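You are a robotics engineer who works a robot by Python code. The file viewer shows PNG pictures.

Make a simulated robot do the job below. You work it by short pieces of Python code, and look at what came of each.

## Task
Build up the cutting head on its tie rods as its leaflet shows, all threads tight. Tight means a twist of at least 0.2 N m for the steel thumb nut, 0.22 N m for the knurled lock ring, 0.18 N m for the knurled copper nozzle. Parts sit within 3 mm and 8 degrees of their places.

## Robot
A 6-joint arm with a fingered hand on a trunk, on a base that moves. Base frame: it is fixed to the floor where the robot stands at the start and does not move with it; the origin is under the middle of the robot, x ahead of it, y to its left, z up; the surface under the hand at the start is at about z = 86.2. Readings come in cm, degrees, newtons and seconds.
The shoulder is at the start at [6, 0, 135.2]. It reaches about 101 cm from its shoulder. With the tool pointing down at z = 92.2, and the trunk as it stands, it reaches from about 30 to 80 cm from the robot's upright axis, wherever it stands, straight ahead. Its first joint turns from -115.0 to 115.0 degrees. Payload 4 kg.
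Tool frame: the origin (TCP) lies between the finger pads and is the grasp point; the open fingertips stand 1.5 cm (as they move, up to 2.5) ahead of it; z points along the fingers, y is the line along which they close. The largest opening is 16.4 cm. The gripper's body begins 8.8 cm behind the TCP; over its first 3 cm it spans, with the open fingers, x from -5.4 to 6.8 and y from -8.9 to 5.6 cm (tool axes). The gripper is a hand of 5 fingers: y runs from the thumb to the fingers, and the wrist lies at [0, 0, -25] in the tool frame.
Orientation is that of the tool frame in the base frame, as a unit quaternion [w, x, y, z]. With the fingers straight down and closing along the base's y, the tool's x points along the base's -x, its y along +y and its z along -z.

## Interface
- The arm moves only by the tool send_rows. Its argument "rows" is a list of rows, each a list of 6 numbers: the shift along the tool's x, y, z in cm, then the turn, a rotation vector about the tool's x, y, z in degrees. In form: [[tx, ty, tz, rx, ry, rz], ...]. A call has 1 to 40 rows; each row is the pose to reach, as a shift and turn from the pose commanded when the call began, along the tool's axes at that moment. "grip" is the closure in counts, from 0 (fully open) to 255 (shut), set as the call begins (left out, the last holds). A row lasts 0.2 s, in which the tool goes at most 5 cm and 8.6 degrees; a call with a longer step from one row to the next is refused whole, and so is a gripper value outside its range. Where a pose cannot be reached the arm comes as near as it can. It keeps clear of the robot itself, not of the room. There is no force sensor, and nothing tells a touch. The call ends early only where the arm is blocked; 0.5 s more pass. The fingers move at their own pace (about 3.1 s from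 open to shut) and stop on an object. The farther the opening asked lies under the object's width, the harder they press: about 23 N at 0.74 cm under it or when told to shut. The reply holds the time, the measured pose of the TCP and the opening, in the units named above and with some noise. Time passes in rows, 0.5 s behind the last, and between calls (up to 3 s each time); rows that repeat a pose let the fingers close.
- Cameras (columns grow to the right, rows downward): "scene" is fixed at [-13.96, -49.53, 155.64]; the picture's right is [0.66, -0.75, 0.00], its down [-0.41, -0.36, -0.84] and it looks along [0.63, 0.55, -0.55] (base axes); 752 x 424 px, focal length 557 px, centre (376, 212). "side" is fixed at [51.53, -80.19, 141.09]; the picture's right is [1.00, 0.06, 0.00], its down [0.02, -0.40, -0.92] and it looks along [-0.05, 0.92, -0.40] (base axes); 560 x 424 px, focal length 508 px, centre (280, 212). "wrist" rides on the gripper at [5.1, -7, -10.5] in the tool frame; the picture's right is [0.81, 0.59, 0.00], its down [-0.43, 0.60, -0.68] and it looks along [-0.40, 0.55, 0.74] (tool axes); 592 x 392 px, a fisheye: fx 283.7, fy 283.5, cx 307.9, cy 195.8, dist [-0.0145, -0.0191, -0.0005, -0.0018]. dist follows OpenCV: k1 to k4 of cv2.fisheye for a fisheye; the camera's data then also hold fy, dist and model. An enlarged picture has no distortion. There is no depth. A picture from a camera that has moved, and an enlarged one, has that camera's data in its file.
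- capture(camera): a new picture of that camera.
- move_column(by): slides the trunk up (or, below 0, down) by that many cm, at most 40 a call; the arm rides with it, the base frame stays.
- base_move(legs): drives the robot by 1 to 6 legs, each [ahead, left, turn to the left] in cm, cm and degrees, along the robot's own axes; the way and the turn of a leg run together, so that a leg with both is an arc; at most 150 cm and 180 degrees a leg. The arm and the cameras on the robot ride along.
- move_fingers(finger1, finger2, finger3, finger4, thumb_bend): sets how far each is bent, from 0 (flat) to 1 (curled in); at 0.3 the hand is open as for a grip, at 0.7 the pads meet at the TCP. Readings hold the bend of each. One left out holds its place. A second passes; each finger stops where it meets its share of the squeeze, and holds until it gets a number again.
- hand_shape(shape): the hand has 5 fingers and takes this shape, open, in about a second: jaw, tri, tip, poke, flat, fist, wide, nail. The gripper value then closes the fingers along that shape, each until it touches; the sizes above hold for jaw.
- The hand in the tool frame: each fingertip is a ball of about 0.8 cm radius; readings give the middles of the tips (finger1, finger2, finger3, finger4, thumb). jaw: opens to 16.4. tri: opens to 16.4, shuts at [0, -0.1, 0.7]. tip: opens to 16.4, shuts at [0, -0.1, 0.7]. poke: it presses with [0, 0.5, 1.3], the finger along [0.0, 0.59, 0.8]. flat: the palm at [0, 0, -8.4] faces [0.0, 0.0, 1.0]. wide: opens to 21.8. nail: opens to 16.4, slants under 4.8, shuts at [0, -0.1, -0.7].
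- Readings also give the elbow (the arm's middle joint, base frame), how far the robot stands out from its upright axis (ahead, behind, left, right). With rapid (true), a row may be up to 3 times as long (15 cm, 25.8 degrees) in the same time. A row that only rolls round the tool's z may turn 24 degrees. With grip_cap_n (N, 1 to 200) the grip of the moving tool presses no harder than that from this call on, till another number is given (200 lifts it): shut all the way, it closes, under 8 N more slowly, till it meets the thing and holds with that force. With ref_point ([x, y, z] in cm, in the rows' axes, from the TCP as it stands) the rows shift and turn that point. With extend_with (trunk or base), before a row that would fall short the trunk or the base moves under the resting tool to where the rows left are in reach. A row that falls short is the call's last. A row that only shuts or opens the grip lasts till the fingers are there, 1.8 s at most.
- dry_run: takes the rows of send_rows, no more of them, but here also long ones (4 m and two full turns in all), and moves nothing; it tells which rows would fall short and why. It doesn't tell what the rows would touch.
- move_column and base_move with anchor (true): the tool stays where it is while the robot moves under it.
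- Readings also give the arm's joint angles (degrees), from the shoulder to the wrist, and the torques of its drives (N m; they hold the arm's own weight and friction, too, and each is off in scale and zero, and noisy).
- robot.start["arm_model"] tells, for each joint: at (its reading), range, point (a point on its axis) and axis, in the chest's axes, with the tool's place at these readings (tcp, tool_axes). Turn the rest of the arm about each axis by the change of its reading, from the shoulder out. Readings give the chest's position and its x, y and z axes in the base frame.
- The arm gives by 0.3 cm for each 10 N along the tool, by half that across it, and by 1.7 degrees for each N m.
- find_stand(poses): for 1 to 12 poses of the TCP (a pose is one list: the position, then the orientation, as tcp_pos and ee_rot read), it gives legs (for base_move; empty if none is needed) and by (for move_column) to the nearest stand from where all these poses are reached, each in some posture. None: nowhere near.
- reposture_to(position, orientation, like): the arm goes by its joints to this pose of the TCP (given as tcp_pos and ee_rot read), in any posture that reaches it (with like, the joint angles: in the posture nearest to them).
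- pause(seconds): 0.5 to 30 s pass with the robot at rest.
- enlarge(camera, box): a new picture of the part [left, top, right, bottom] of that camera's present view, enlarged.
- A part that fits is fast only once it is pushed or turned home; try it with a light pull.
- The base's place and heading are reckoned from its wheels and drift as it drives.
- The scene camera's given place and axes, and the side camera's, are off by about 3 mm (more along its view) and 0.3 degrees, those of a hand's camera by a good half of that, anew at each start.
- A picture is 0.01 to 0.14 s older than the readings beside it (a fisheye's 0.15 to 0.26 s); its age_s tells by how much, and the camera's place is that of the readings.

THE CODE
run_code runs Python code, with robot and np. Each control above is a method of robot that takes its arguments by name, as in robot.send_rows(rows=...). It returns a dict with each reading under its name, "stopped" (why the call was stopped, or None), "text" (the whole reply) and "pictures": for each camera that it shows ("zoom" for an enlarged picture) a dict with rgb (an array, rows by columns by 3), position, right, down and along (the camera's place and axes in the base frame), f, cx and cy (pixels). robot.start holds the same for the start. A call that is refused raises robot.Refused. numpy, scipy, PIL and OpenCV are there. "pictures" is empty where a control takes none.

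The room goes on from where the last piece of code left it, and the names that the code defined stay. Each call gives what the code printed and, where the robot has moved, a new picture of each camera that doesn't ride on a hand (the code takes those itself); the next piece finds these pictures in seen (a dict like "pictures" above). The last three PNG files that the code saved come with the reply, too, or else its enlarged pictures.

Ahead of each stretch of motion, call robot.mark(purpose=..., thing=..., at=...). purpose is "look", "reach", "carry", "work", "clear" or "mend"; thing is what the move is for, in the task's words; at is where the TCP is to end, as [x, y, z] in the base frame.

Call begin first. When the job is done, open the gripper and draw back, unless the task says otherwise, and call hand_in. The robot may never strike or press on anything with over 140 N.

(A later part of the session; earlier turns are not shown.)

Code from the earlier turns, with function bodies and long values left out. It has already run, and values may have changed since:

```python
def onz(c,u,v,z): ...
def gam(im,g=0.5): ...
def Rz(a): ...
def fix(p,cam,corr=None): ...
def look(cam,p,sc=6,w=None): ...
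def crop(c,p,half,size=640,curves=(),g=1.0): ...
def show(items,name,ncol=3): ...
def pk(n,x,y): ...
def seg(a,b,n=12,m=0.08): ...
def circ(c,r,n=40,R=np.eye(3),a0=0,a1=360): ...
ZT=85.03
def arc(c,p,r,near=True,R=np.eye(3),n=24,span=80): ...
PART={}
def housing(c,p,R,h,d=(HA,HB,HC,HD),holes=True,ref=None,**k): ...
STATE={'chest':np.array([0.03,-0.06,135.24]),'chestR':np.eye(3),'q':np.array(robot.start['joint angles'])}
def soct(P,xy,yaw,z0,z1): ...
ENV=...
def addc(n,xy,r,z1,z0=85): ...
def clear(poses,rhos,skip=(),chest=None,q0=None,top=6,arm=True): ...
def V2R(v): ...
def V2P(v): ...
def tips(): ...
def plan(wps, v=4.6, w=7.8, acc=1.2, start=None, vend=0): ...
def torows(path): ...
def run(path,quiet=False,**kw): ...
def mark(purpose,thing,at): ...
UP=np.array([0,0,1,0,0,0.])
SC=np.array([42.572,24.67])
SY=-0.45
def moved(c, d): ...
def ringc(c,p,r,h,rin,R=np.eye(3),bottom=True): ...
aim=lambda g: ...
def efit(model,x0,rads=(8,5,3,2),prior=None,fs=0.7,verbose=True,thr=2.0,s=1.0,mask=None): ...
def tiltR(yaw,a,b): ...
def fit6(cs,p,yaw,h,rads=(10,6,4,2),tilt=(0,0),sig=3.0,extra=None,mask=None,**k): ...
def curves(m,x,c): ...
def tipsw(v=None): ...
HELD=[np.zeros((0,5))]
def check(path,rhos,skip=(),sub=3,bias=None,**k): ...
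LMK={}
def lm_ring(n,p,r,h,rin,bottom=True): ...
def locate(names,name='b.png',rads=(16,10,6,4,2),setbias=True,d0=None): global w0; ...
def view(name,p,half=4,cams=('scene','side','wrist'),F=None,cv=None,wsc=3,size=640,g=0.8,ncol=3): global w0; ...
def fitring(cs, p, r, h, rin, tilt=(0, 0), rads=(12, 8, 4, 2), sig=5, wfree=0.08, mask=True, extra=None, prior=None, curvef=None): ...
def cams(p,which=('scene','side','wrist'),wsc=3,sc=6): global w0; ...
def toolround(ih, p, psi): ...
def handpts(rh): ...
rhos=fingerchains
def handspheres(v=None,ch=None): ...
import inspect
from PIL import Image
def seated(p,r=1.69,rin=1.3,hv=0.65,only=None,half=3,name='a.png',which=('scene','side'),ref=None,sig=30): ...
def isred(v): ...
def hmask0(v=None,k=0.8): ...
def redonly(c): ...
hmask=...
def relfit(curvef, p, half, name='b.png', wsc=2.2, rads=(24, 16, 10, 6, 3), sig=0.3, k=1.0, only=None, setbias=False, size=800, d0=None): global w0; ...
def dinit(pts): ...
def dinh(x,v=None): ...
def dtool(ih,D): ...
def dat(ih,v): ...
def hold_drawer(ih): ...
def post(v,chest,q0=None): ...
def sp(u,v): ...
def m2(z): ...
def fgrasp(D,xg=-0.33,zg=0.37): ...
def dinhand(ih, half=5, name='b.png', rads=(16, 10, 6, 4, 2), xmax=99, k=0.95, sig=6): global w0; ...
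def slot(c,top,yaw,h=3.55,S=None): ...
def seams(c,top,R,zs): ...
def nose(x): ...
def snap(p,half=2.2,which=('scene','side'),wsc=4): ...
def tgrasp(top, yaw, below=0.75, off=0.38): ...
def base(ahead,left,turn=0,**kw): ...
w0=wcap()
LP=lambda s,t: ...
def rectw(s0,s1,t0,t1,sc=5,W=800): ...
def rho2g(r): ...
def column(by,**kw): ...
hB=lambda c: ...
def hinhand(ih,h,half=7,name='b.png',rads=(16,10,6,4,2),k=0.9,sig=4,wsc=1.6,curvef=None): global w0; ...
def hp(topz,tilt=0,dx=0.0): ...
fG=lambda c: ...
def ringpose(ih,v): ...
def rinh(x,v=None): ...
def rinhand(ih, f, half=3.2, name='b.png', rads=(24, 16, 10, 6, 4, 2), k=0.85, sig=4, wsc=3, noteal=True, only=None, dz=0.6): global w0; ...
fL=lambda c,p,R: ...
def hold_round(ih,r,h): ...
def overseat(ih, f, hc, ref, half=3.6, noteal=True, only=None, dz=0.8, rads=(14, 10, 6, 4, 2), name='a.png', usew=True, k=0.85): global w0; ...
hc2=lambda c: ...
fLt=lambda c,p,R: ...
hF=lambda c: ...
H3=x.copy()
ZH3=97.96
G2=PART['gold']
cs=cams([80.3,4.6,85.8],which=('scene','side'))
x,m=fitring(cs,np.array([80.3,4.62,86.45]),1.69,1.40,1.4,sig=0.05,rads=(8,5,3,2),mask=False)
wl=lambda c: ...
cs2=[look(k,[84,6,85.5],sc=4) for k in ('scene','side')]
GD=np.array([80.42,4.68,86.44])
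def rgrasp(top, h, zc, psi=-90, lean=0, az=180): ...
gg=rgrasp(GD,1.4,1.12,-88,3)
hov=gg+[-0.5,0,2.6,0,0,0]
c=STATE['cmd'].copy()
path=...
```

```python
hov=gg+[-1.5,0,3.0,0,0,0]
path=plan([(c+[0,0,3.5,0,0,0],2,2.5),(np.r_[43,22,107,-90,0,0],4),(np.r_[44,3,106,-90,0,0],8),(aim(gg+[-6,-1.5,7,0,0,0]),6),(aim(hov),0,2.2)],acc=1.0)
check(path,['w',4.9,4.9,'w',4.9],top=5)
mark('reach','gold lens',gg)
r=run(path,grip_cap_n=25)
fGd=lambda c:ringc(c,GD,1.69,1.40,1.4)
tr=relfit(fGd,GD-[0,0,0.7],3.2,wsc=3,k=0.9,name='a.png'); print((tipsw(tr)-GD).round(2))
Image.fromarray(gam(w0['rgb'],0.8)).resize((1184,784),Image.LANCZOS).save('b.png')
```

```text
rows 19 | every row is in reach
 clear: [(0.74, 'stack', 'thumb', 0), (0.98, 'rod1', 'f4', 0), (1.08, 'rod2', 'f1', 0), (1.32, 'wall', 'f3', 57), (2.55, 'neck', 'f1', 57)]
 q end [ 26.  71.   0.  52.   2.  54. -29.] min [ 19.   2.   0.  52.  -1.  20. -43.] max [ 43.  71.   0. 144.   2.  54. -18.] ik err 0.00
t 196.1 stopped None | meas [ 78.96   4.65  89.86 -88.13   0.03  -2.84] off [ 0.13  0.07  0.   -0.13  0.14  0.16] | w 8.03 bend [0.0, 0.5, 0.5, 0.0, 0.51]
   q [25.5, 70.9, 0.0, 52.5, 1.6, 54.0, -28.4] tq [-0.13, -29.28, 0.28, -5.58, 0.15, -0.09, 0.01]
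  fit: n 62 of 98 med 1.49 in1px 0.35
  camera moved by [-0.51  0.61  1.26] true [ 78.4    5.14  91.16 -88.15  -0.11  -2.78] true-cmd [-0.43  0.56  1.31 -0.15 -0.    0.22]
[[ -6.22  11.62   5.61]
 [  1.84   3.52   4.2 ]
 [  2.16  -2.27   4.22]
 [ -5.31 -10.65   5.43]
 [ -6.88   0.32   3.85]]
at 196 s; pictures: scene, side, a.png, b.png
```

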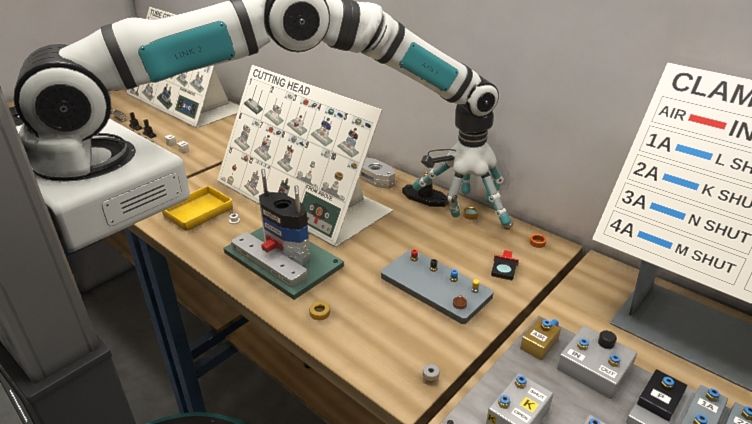

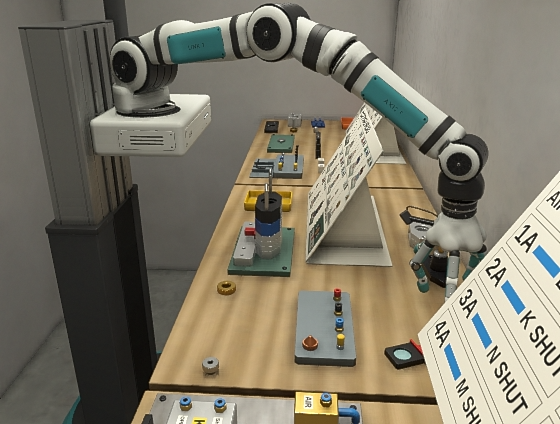

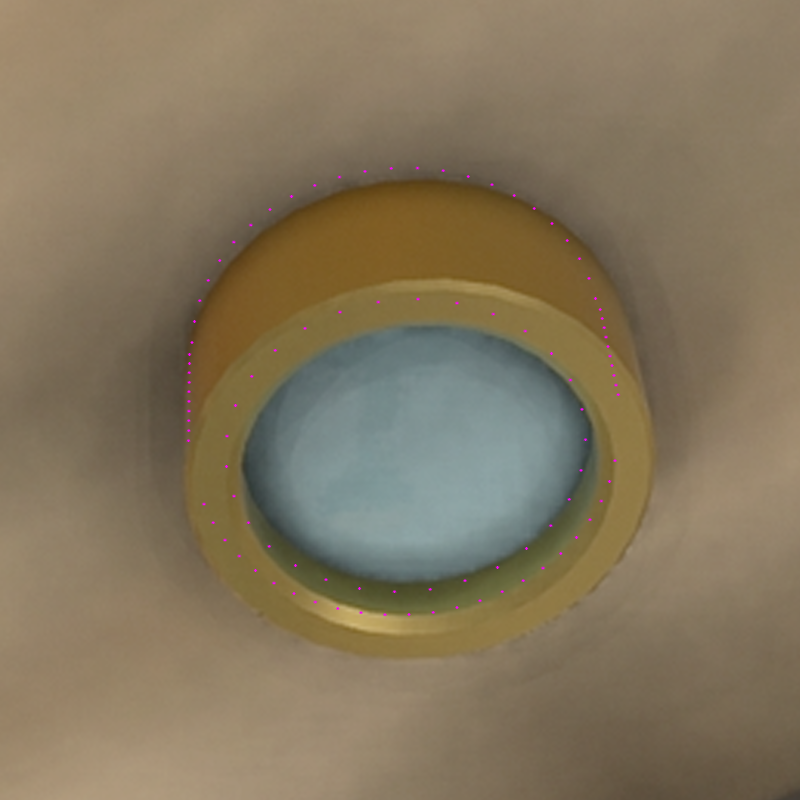

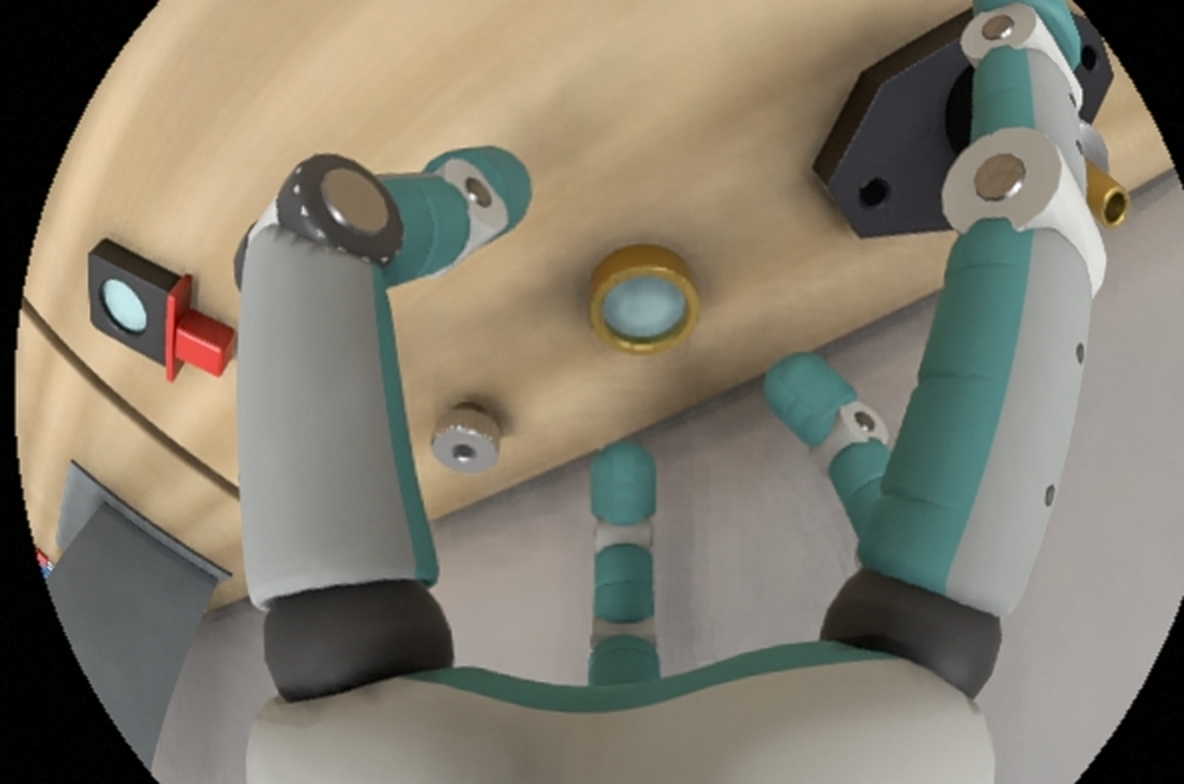

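```python
def initd(p,u,v,name='a'):
    # camera shift that puts the known point p under the picked pixel, at the height of the readings
    c,uu,vv=pk(name,u,v); c0=fix(c['raw'],'wrist'); q=onz(c0,uu,vv,p[2]); return np.r_[(np.array(p)-q)[:2],0]
d0=initd(GD,420,466); print(d0)
tr=relfit(fGd,GD-[0,0,0.7],3.2,wsc=3,k=0.9,name='a.png',d0=d0,rads=(8,6,4,2),sig=0.15); print((tipsw(tr)-GD).round(2))
lm_ring('gold',GD,1.69,1.4,1.4); print(LMK['nut2'][0])
tr=locate(['gold','dr2','nut2'],d0=np.r_[d0,0,0,0],rads=(10,6,4,2),setbias=False)
```

```text
[0.17 0.14 0.  ]
  fit: n 90 of 98 med 0.33 in1px 0.89
  camera moved by [ 0.06  0.22 -0.07] true [ 78.97   4.75  89.83 -88.16  -0.1   -2.77] true-cmd [ 0.13  0.17 -0.03 -0.16  0.    0.22]
[[ -5.65  11.23   4.28]
 [  2.4    3.13   2.87]
 [  2.73  -2.66   2.89]
 [ -4.75 -11.04   4.1 ]
 [ -6.31  -0.07   2.52]]
[81.5  -4.15 86.44]
  fit: n 313 of 437 med 0.37 in1px 0.82
  camera moved by [-0.04  0.15 -0.14  0.07 -0.4   0.3 ] 
  true [ 78.96   4.73  89.81 -87.86  -0.05  -3.17] true-cmd [ 0.13  0.15 -0.05  0.14  0.06 -0.17]
at 196 s; pictures: a.png, b.png
```

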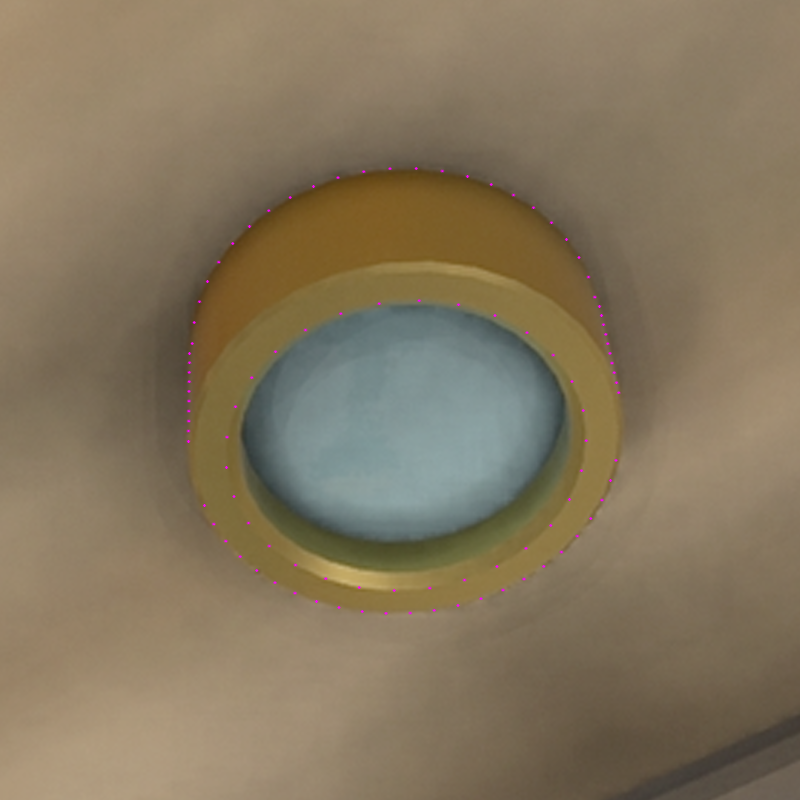

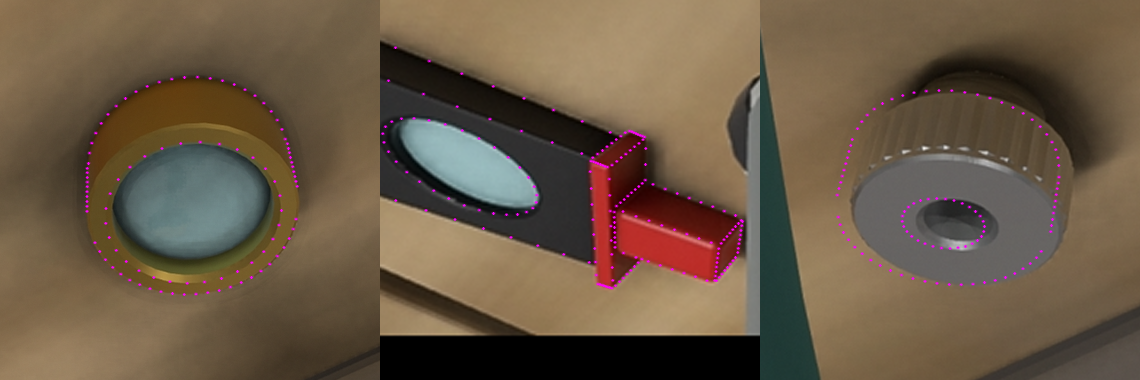

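```python
cN=moved(look('wrist',[81.5,-4.1,86.4],sc=4.5,w=w0),STATE['d'])
mN=lambda z:[(cN,cv) for cv in ringc(cN,np.r_[z[:2],86.97],1.31,1.07,0.5)]
z=efit(mN,[81.55,-4.0],rads=(16,10,6,3)); print('nut2',z); NUT2=np.r_[z,86.97]
STATE['bias']=np.array([0.13,0.16,-0.03,0,0,0.])
path=plan([(aim(gg+[-1.0,0,2.5,0,0,0]),0.3,0.3),(aim(gg+[0,0,1.7,0,0,0]),0.5,0.7),(aim(gg),0,0.7)],acc=0.5); print(len(path))
r=run(path,grip=174); print(tips())
ih=rinhand(rinh(np.r_[GD,0,0]),fL,sig=0.3,rads=(12,8,6,4,2))
```

```text
fit: n 86 of 98 med 0.54 in1px 0.87
nut2 [81.62 -4.03]
7
t 198.0 stopped None | meas [ 80.21   4.61  86.94 -88.13  -0.04  -2.76] off [-0.04  0.09  0.05 -0.13  0.06  0.24] | w 5.19 bend [0.08, 0.57, 0.57, 0.0, 0.57]
   q [25.0, 77.5, 0.0, 44.1, 1.5, 55.8, -27.9] tq [-0.15, -30.02, 0.43, -5.56, 0.14, -0.09, 0.01]
[[  11.41    3.37    3.43   11.58    3.42]
 [ -17.7    52.48  124.66 -161.83  -90.5 ]
 [  -0.65    0.64    0.65   -0.86    0.74]]
  fit: n 93 of 98 med 0.27 in1px 0.96
  tips on part: r [11.62  3.41  3.27 11.47  3.49] z [ 0.88 -0.05 -0.04  1.14 -0.48] 
  in an upright hand: [ 0.1  -0.16 -0.45  0.03  3.16]
at 198 s; pictures: scene, side, b.png
```

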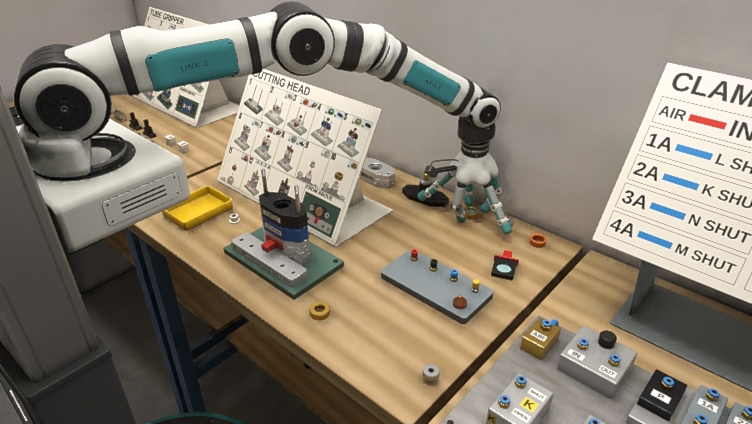

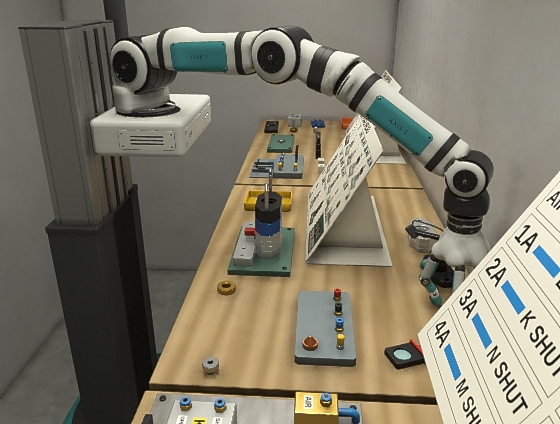

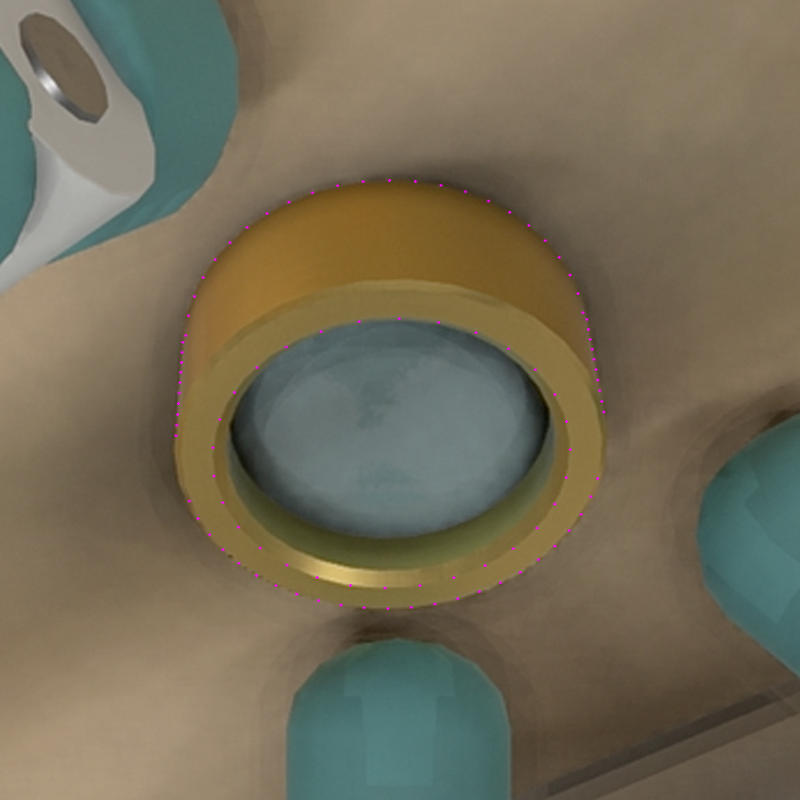

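```python
c=STATE['cmd']+[0.03,-0.1,-0.12,0,0,0]
r=run([STATE['cmd']+[0.01,-0.05,-0.04,0,0,0],c,c,c,c],grip=225,grip_cap_n=8); print(tips())
ih=rinhand(ih,fL,sig=1,rads=(12,8,6,4,2))
```

```text
t 200.1 stopped None | meas [ 80.39   4.57  86.66 -87.97   0.03  -2.68] off [ 0.11  0.15 -0.11  0.03  0.14  0.32] | w 3.26 bend [0.19, 0.63, 0.63, 0.24, 0.62]
   q [25.1, 78.0, 0.0, 43.5, 1.6, 56.0, -28.2] tq [-0.87, -29.41, 0.21, -6.14, 0.31, -0.25, 0.01]
[[  10.3     2.15    2.37    9.68    2.19]
 [ -18.51   54.83  126.77 -162.01  -91.05]
 [   0.12    0.58    0.53    0.36    0.58]]
  fit: n 66 of 98 med 0.36 in1px 0.94
  tips on part: r [10.34  2.17  2.35  9.65  2.19] z [-0.09 -0.3  -0.23 -0.28 -0.48] 
  in an upright hand: [ 0.02 -0.03 -0.21  0.03  2.69]
at 200 s; pictures: scene, side, b.png
```

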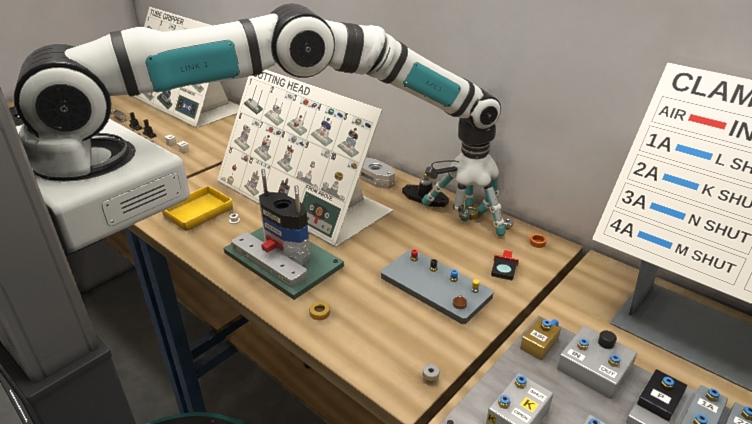

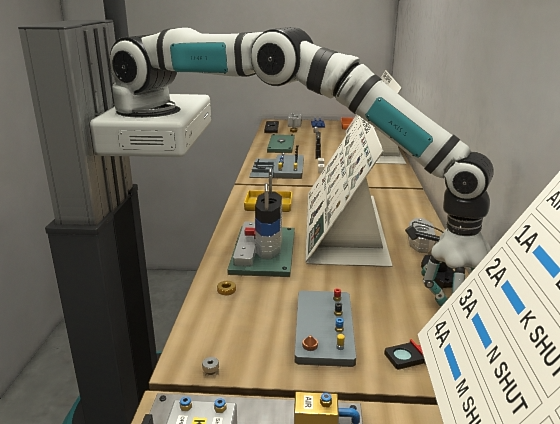

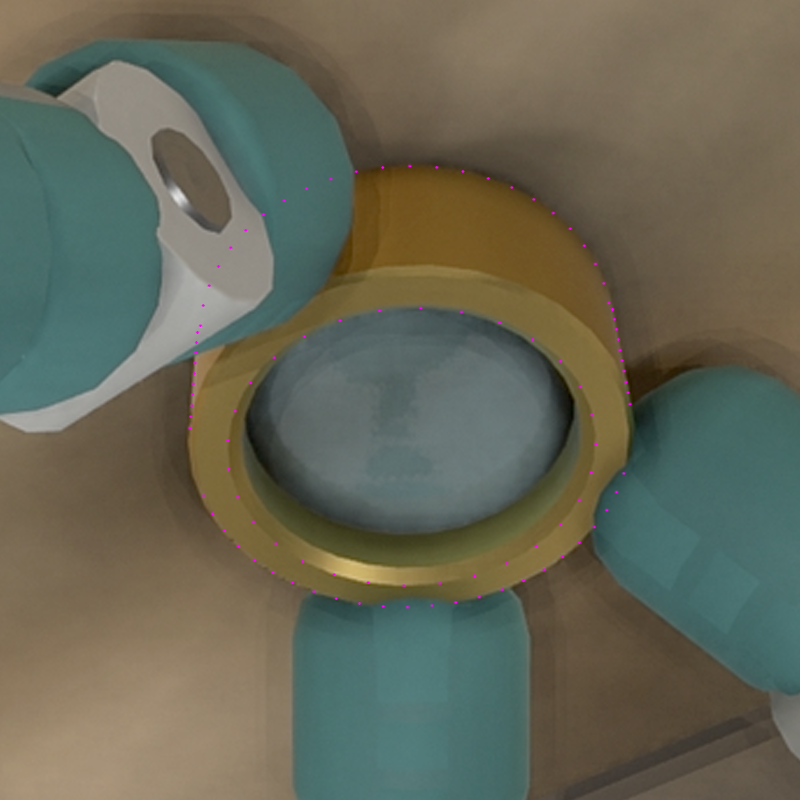

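```python
c=STATE['cmd'].copy(); mark('carry','gold lens',[SC[0],SC[1],ZH3+1.6]); ENV.pop('gold')
r=run(plan([(c+[-0.3,-0.1,1.5,0,0,0],0.8,1.0),(c+[-2.0,-0.8,4.5,0,0,0],0,1.8)],acc=0.8)); print(tips())
ih=rinhand(ih,fL,rads=(12,8,6,4,2)); hold_round(ih,1.69,1.4)
C_=PART['cap']; cs=[look(k,C_[:3]+[0,0,1.5],sc=5) for k in ('scene','side')]
xc,m=fit6(cs,C_[:3],C_[3],1.3,sig=0.01,extra=lambda c,p,R:[],mask=hmask(),rads=(12,8,4,2)); print('cap',xc,C_[:4])
show([crop(c,C_[:3]+[0,0,1.5],7,640,curves=curves(m,xc,c),g=0.7) for c in cs],'a.png')
```

```text
t 201.5 stopped None | meas [ 78.45   3.59  91.14 -88.06  -0.05  -2.75] off [ 0.17 -0.03 -0.13 -0.06  0.06  0.24] | w 3.25 bend [0.27, 0.63, 0.63, 0.27, 0.62]
   q [26.4, 69.2, 0.0, 53.7, 1.6, 54.5, -29.4] tq [-0.21, -28.48, 0.38, -6.37, 0.1, 0.05, 0.0]
[[   9.44    2.28    2.37    9.35    2.19]
 [ -17.9    52.13  126.77 -161.87  -91.05]
 [   0.5     0.59    0.53    0.53    0.58]]
  fit: n 64 of 98 med 0.28 in1px 0.86
  tips on part: r [9.48 2.29 2.34 9.32 2.2 ] z [-0.24 -0.23 -0.22 -0.59 -0.45] 
  in an upright hand: [ 0.03 -0.03 -0.24 -1.13  2.87]
  fit: n 211 of 400 med 0.27 in1px 0.80
cap [79.61 17.08 86.44  8.2   0.   -0.  ] [79.83 17.23 86.3   7.68]
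at 202 s; pictures: scene, side, b.png, a.png
```

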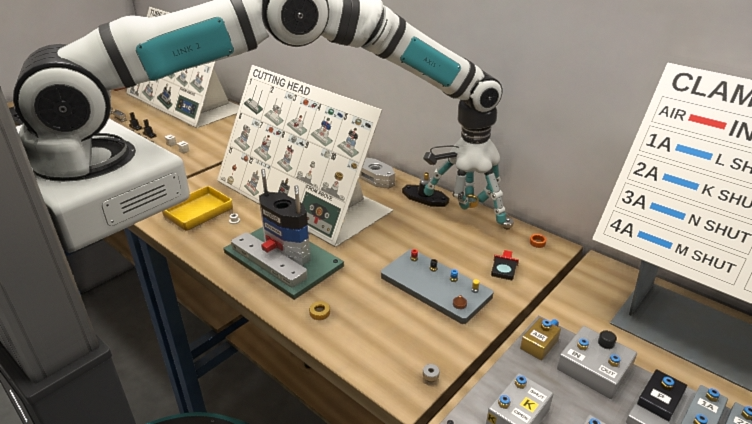

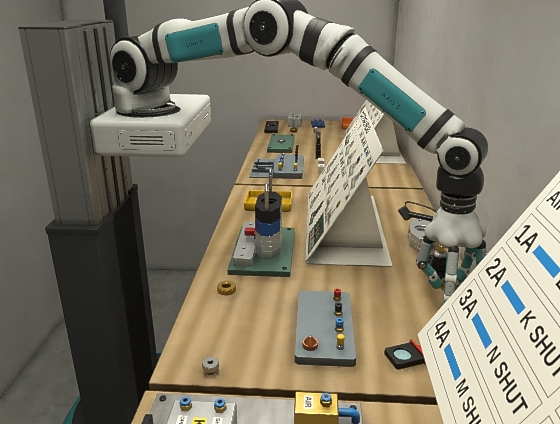

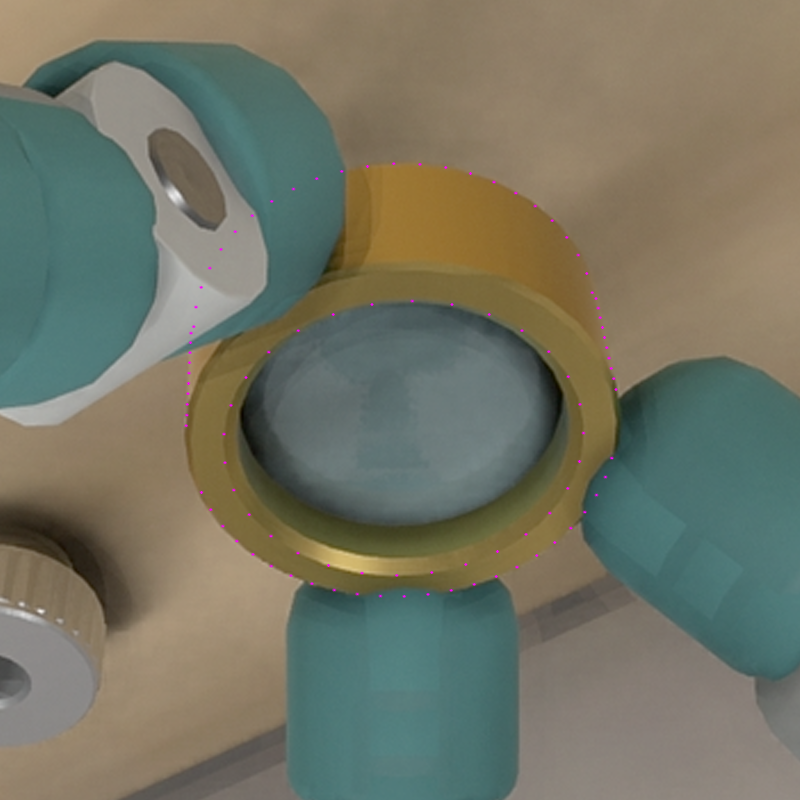

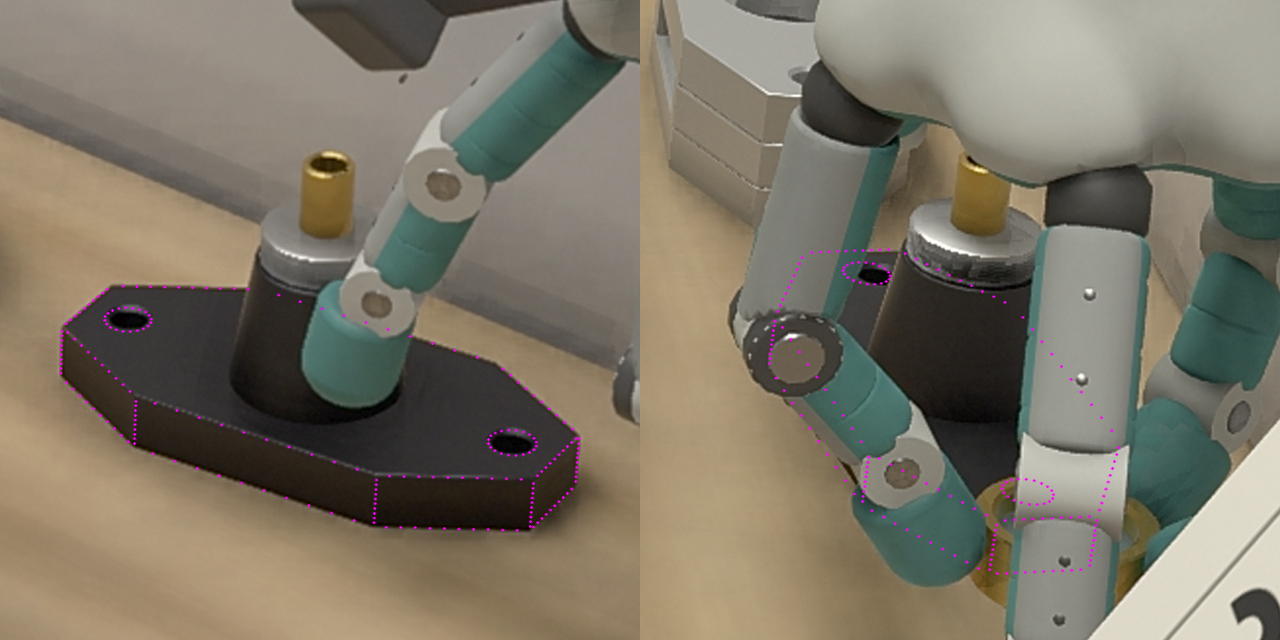

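```python
STATE['bias']=np.array([-0.03,0.24,-0.03,0,0,0.])
CB=np.array([H3[0],H3[1],ZH3]); hv=toolround(ih,CB+[0,0,1.4+0.35],-90.5); print(hv)
path=plan([(np.r_[68,1,98,-89,0,-2.8],7),(np.r_[44,3,106.5,hv[3:]],8),(aim(np.r_[hv[0],hv[1]-1,107.8,hv[3:]]),2.5),(aim(hv+UP*3),1.5,2.2),(aim(hv),0,1.3)],v=4.4,acc=0.9)
check(path,rhos(),top=5)
```

```text
[ 42.55  24.71  99.95 -90.5    1.03  -2.91]
 rows 20 | every row is in reach
 clear: [(0.35, 'stack', 'held', 60), (1.72, 'rod1', 'held', 46), (2.23, 'rod2', 'f1', 60), (3.01, 'wall', 'f3', 0), (3.9, 'neck', 'f1', 0)]
 q end [ 22.   9.   0. 147.   6.  22. -26.] min [ 22.  -3.   0.  54.   2.  22. -48.] max [ 45.  69.   0. 147.   6.  54. -25.] ik err 0.00
at 202 s; pictures: scene, side
```

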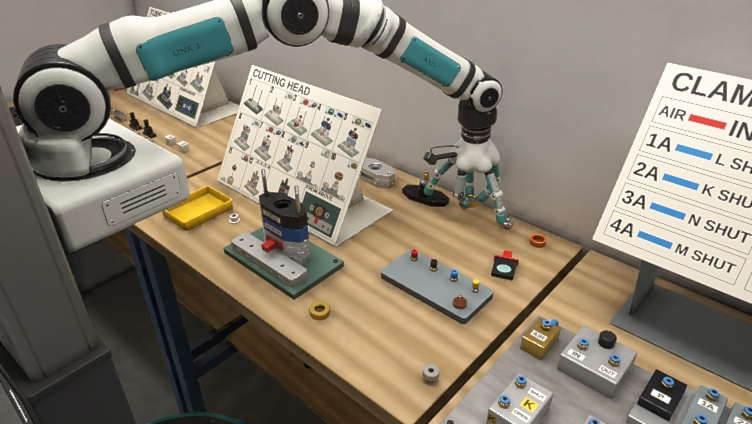

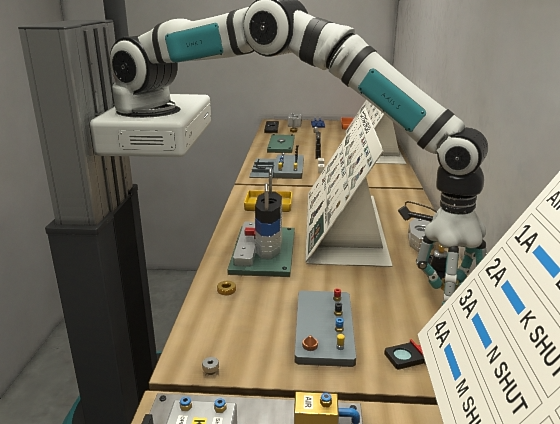

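```python
def rtool(ih,p,psi,a,b):
    v=np.r_[0,0,0,psi,a,b]; v[:3]=np.array(p,float)-V2R(v)@ih[0]; return v
hv=rtool(ih,CB+[0.02,0,1.4+0.35],-90.5,0.3,-1.3)
path=plan([(np.r_[68,1,98,-89,0,-2.8],7),(np.r_[44,3,106.5,hv[3:]],8),(aim(np.r_[hv[0],hv[1]-1,107.8,hv[3:]]),2.5),(aim(hv+UP*3),1.5,2.2),(aim(hv),0,1.3)],v=4.4,acc=0.9)
q=check(path,rhos(),top=3)
if q[3]<146.4:
    r=run(path); print(tips())
    hc3=lambda c:housing(c,H3[:3],Rz(H3[3]),2.98,bottom=False)
    ih=rinhand(ih,fL,name=None,rads=(10,6,4,2))
    x=overseat(ih,fL,hc3,CB+[0,0,1.4],rads=(10,6,4,2),half=3); print('foot',x[:3]-tiltR(0,x[3],x[4])[:,2]*1.4-CB)
```

```text
rows 20 | every row is in reach
 clear: [(0.3, 'stack', 'held', 60), (1.73, 'rod1', 'held', 46), (2.14, 'rod2', 'f1', 60)]
 q end [ 21.  10.   0. 146.   2.  23. -22.] min [ 21.  -2.   0.  54.   1.  23. -45.] max [ 44.  69.   0. 146.   2.  54. -22.] ik err 0.00
t 205.8 stopped None | meas [ 42.71  24.54 100.   -90.32   0.41  -1.38] off [ 0.11  0.06  0.02  0.18  0.11 -0.08] | w 3.15 bend [0.28, 0.63, 0.63, 0.27, 0.62]
   q [21.0, 9.6, 0.0, 145.9, 2.1, 23.3, -22.7] tq [-0.69, -12.18, -0.22, -2.98, 0.24, 0.02, -0.02]
[[   9.34    2.24    2.37    9.35    2.19]
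 [ -17.97   54.46  126.77 -161.87  -91.05]
 [   0.45    0.58    0.53    0.53    0.58]]
  fit: n 58 of 98 med 0.36 in1px 0.97
  tips on part: r [9.37 2.28 2.35 9.3  2.17] z [-0.57 -0.3  -0.19 -0.33 -0.5 ] 
  in an upright hand: [ 0.   -0.05 -0.2   1.05  3.26]
  fit: n 224 of 444 med 0.46 in1px 0.79
  part [ 0.09 -0.02  0.36] tilt [1.24 1.53] | hand true-cmd [ 0.07  0.24 -0.05]
foot [0.05 0.01 0.37]
at 206 s; pictures: scene, side, a.png
```

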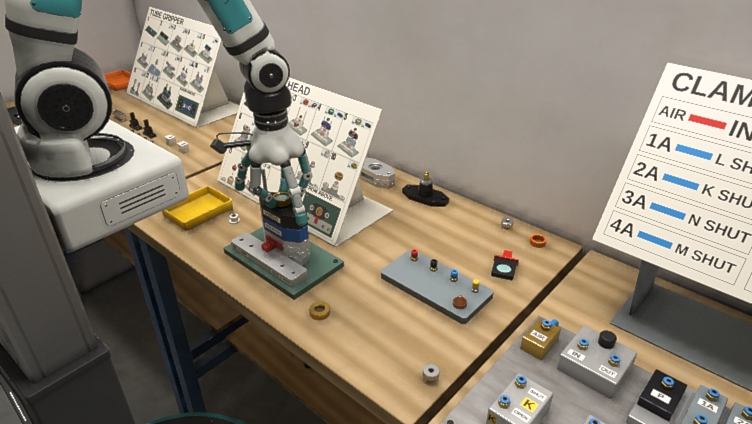

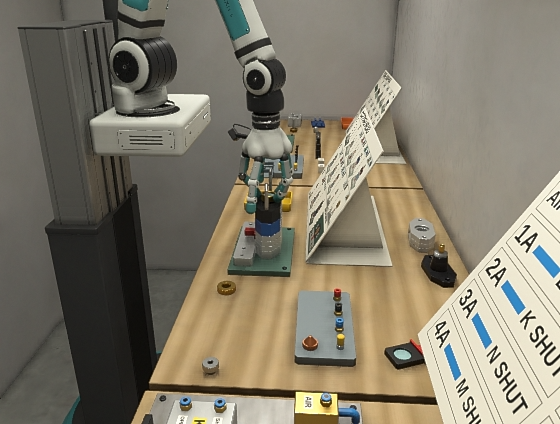

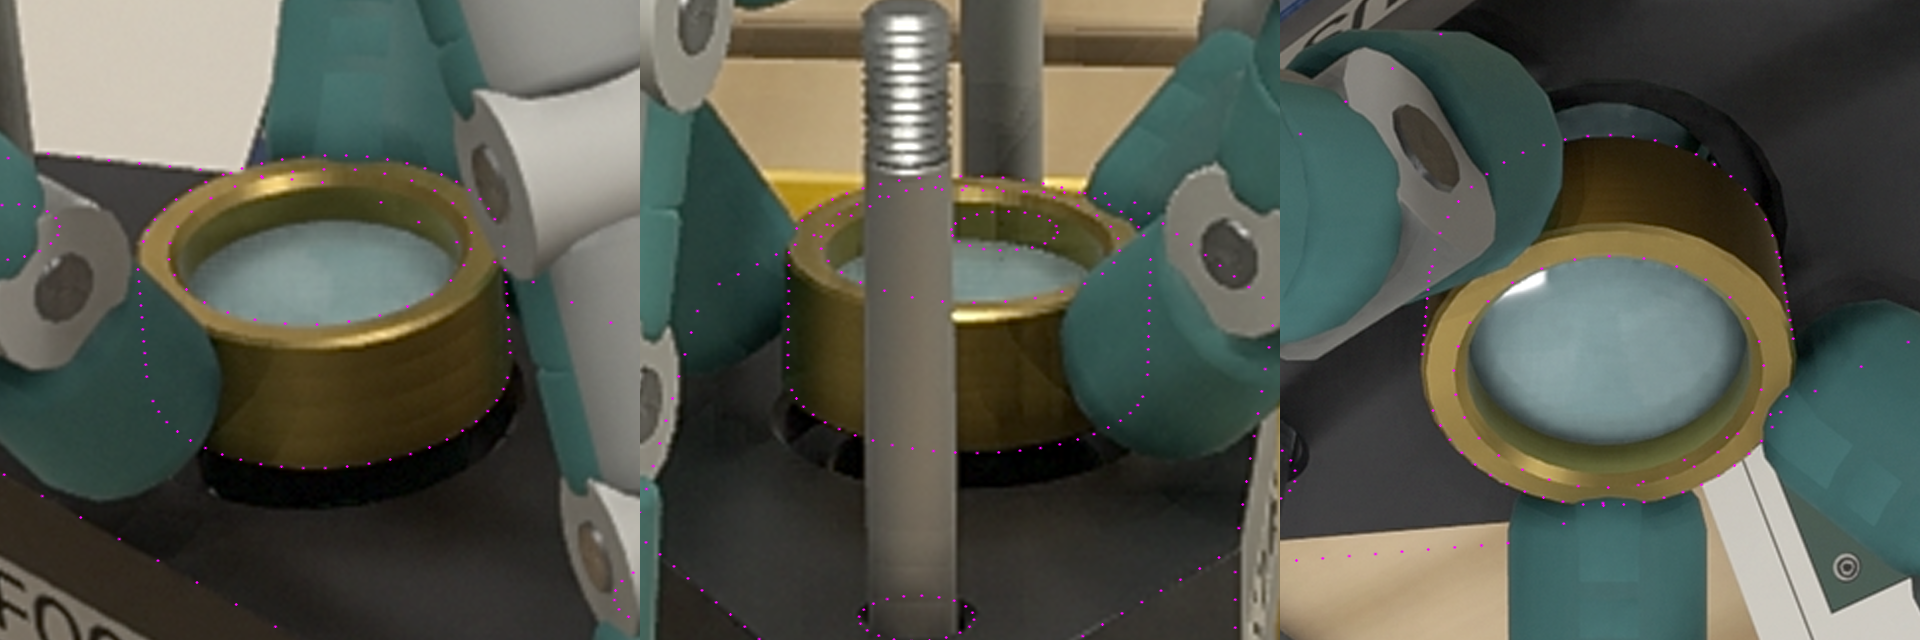

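```python
cs=[look(k,CB-[0,0,1],sc=5) for k in ('scene','side')]
xh,m=fit6(cs,H3[:3],H3[3],2.98,sig=0.05,mask=np.vstack([handspheres(),[np.r_[CB+[0,0,1],1.9]]]),rads=(6,4,2),extra=lambda c,p,R:[arc(c,p,1.83,True,R)]); print(xh); H3=xh.copy(); CB=np.r_[H3[:2],ZH3]
ft=x[:3]-tiltR(0,x[3],x[4])[:,2]*1.4-CB; print(ft)
c=STATE['cmd'].copy(); d=np.r_[-ft[:2]*0.7,0,0,0,0]
r=run([c+d-UP*0.15,c+d-UP*0.35,c+d-UP*0.52]); print(tips())
STATE['bias']=np.array([0.05,0.2,0.05,0,0,0.])
x=overseat(ih,lambda c,p,R:ringc(c,p,1.69,1.2,1.4,R,bottom=False),lambda c:hc3(c)+[circ(CB,1.85,60)],CB+[0,0,1.4],rads=(8,6,4,2),half=2.6)
```

```text
fit: n 199 of 428 med 0.42 in1px 0.81
[42.58 24.7  97.96 -0.04  0.01 -0.  ]
[ 0.06 -0.01  0.37]
t 207.3 stopped None | meas [ 42.65  24.53  99.49 -90.32   0.33  -1.46] off [ 0.09  0.05  0.03  0.18  0.03 -0.16] | w 3.14 bend [0.28, 0.63, 0.63, 0.27, 0.62]
   q [21.0, 10.6, 0.0, 145.9, 2.2, 22.3, -22.8] tq [-0.17, -11.26, 0.68, -3.15, 0.1, 0.03, 0.0]
[[   9.34    2.24    2.35    9.35    2.19]
 [ -17.97   54.46  125.99 -161.87  -91.05]
 [   0.45    0.58    0.76    0.53    0.58]]
  fit: n 232 of 432 med 0.46 in1px 0.80
  part [-0.04  0.   -0.15] tilt [0.84 1.63] | hand true-cmd [-0.08  0.3  -0.  ]
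at 207 s; pictures: scene, side, a.png
```

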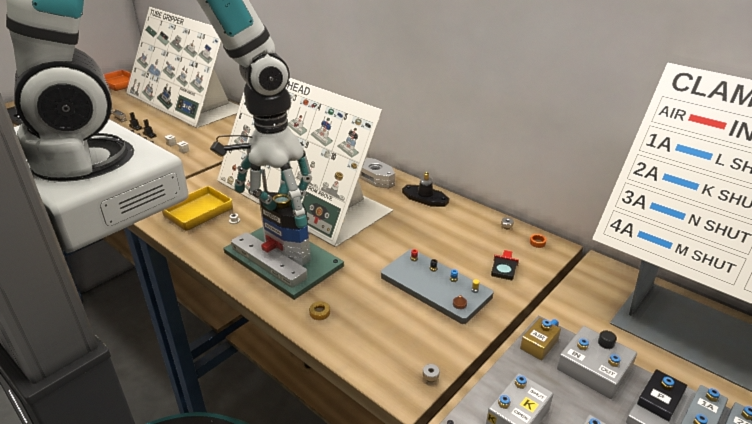

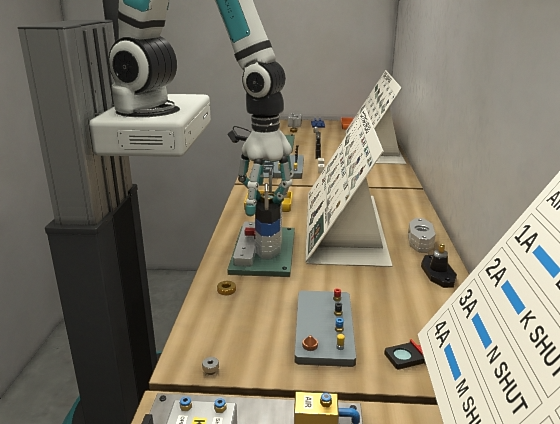

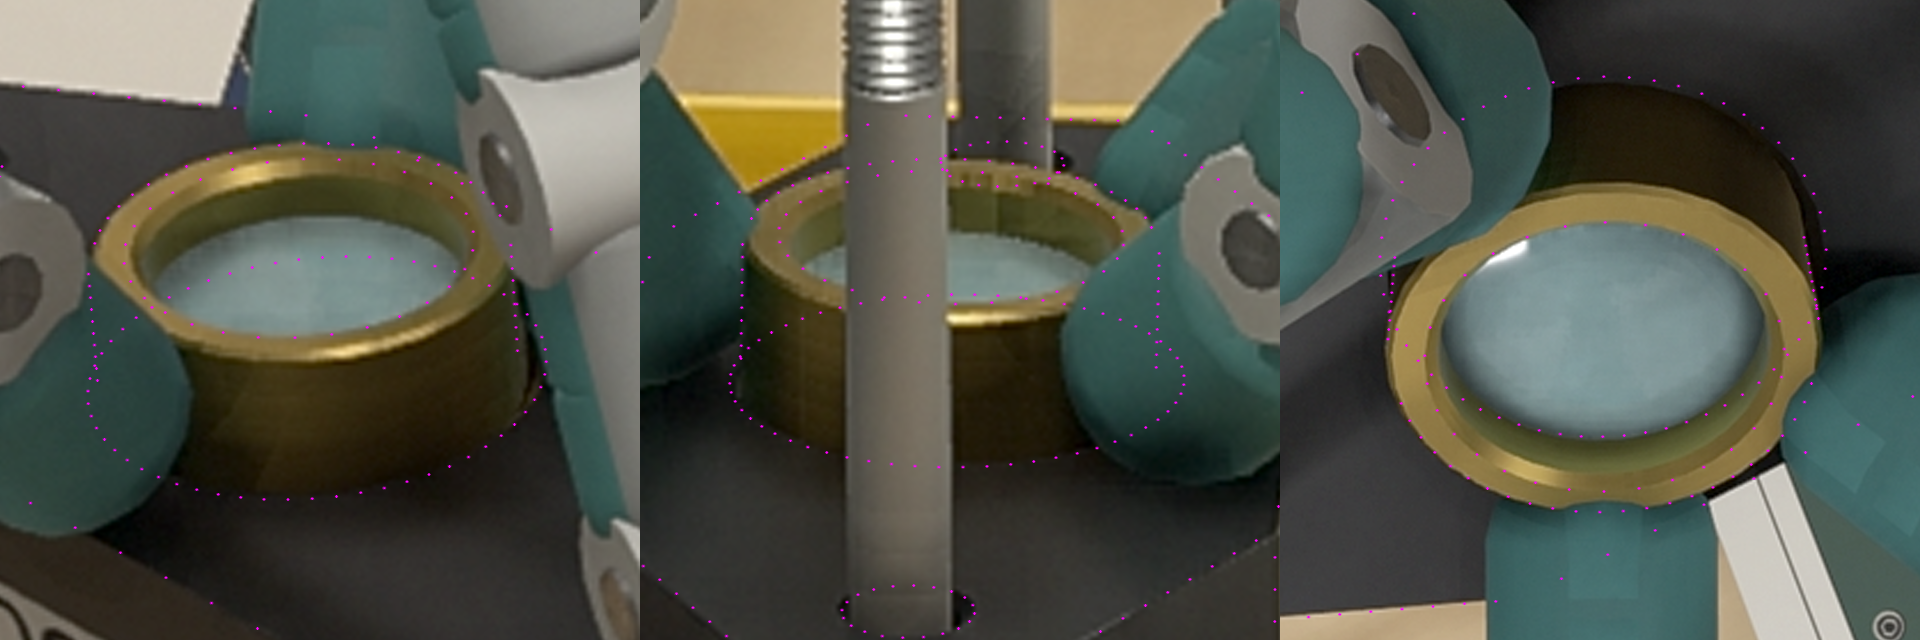

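```python
import inspect
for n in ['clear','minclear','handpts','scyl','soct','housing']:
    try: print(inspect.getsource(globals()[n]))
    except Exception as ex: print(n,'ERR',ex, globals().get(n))
cs=view('a.png',CB+[0,0,0.6],half=5,wsc=2.5)
```

```text
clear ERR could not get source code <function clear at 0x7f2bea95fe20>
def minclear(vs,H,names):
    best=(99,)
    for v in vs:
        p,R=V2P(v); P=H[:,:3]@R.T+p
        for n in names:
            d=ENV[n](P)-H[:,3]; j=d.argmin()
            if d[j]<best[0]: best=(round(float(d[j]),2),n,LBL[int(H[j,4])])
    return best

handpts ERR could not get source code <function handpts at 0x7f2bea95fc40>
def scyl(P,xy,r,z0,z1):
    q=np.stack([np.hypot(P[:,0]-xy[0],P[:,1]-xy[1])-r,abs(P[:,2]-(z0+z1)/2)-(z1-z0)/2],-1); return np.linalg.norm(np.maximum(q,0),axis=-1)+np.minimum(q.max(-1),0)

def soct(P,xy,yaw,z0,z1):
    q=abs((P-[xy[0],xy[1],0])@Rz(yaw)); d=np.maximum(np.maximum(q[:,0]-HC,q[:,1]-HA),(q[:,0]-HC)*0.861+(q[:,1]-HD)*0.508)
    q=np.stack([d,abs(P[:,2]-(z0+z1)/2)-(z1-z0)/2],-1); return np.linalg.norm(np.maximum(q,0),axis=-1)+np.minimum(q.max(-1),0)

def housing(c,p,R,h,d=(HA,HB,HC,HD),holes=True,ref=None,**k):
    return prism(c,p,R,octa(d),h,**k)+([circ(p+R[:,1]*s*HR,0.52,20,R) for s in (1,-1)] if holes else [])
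at 207 s; pictures: a.png
```

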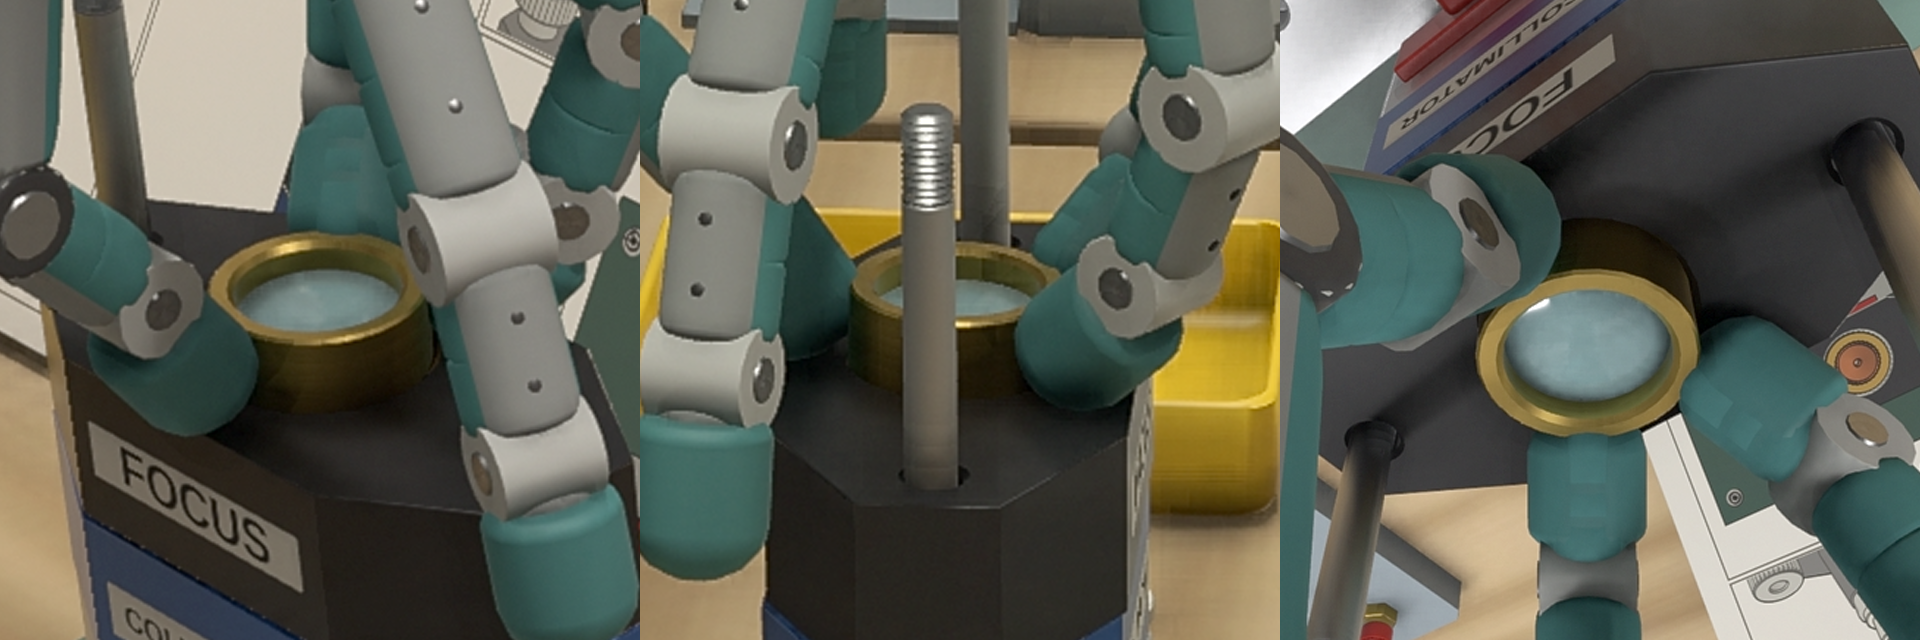

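```python
mark('clear','gold lens',STATE['cmd'])
r=run([STATE['cmd']],grip=170)
HELD[0]=np.zeros((0,5))
print(tips())
x=seated(CB+[0,0,0.96],r=1.69,rin=1.4,hv=0.8,ref=CB,which=('scene','side'))
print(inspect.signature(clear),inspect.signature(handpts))
```

```text
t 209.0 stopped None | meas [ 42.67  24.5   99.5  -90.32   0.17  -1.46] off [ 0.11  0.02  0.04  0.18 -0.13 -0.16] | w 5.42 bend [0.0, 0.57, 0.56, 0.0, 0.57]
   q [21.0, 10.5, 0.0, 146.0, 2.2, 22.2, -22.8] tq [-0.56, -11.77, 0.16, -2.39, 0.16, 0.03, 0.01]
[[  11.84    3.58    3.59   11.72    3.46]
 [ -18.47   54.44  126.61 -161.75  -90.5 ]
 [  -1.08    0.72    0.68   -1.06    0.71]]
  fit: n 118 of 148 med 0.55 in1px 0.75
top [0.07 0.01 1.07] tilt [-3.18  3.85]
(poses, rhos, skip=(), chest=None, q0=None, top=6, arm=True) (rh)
at 209 s; pictures: scene, side, a.png
```

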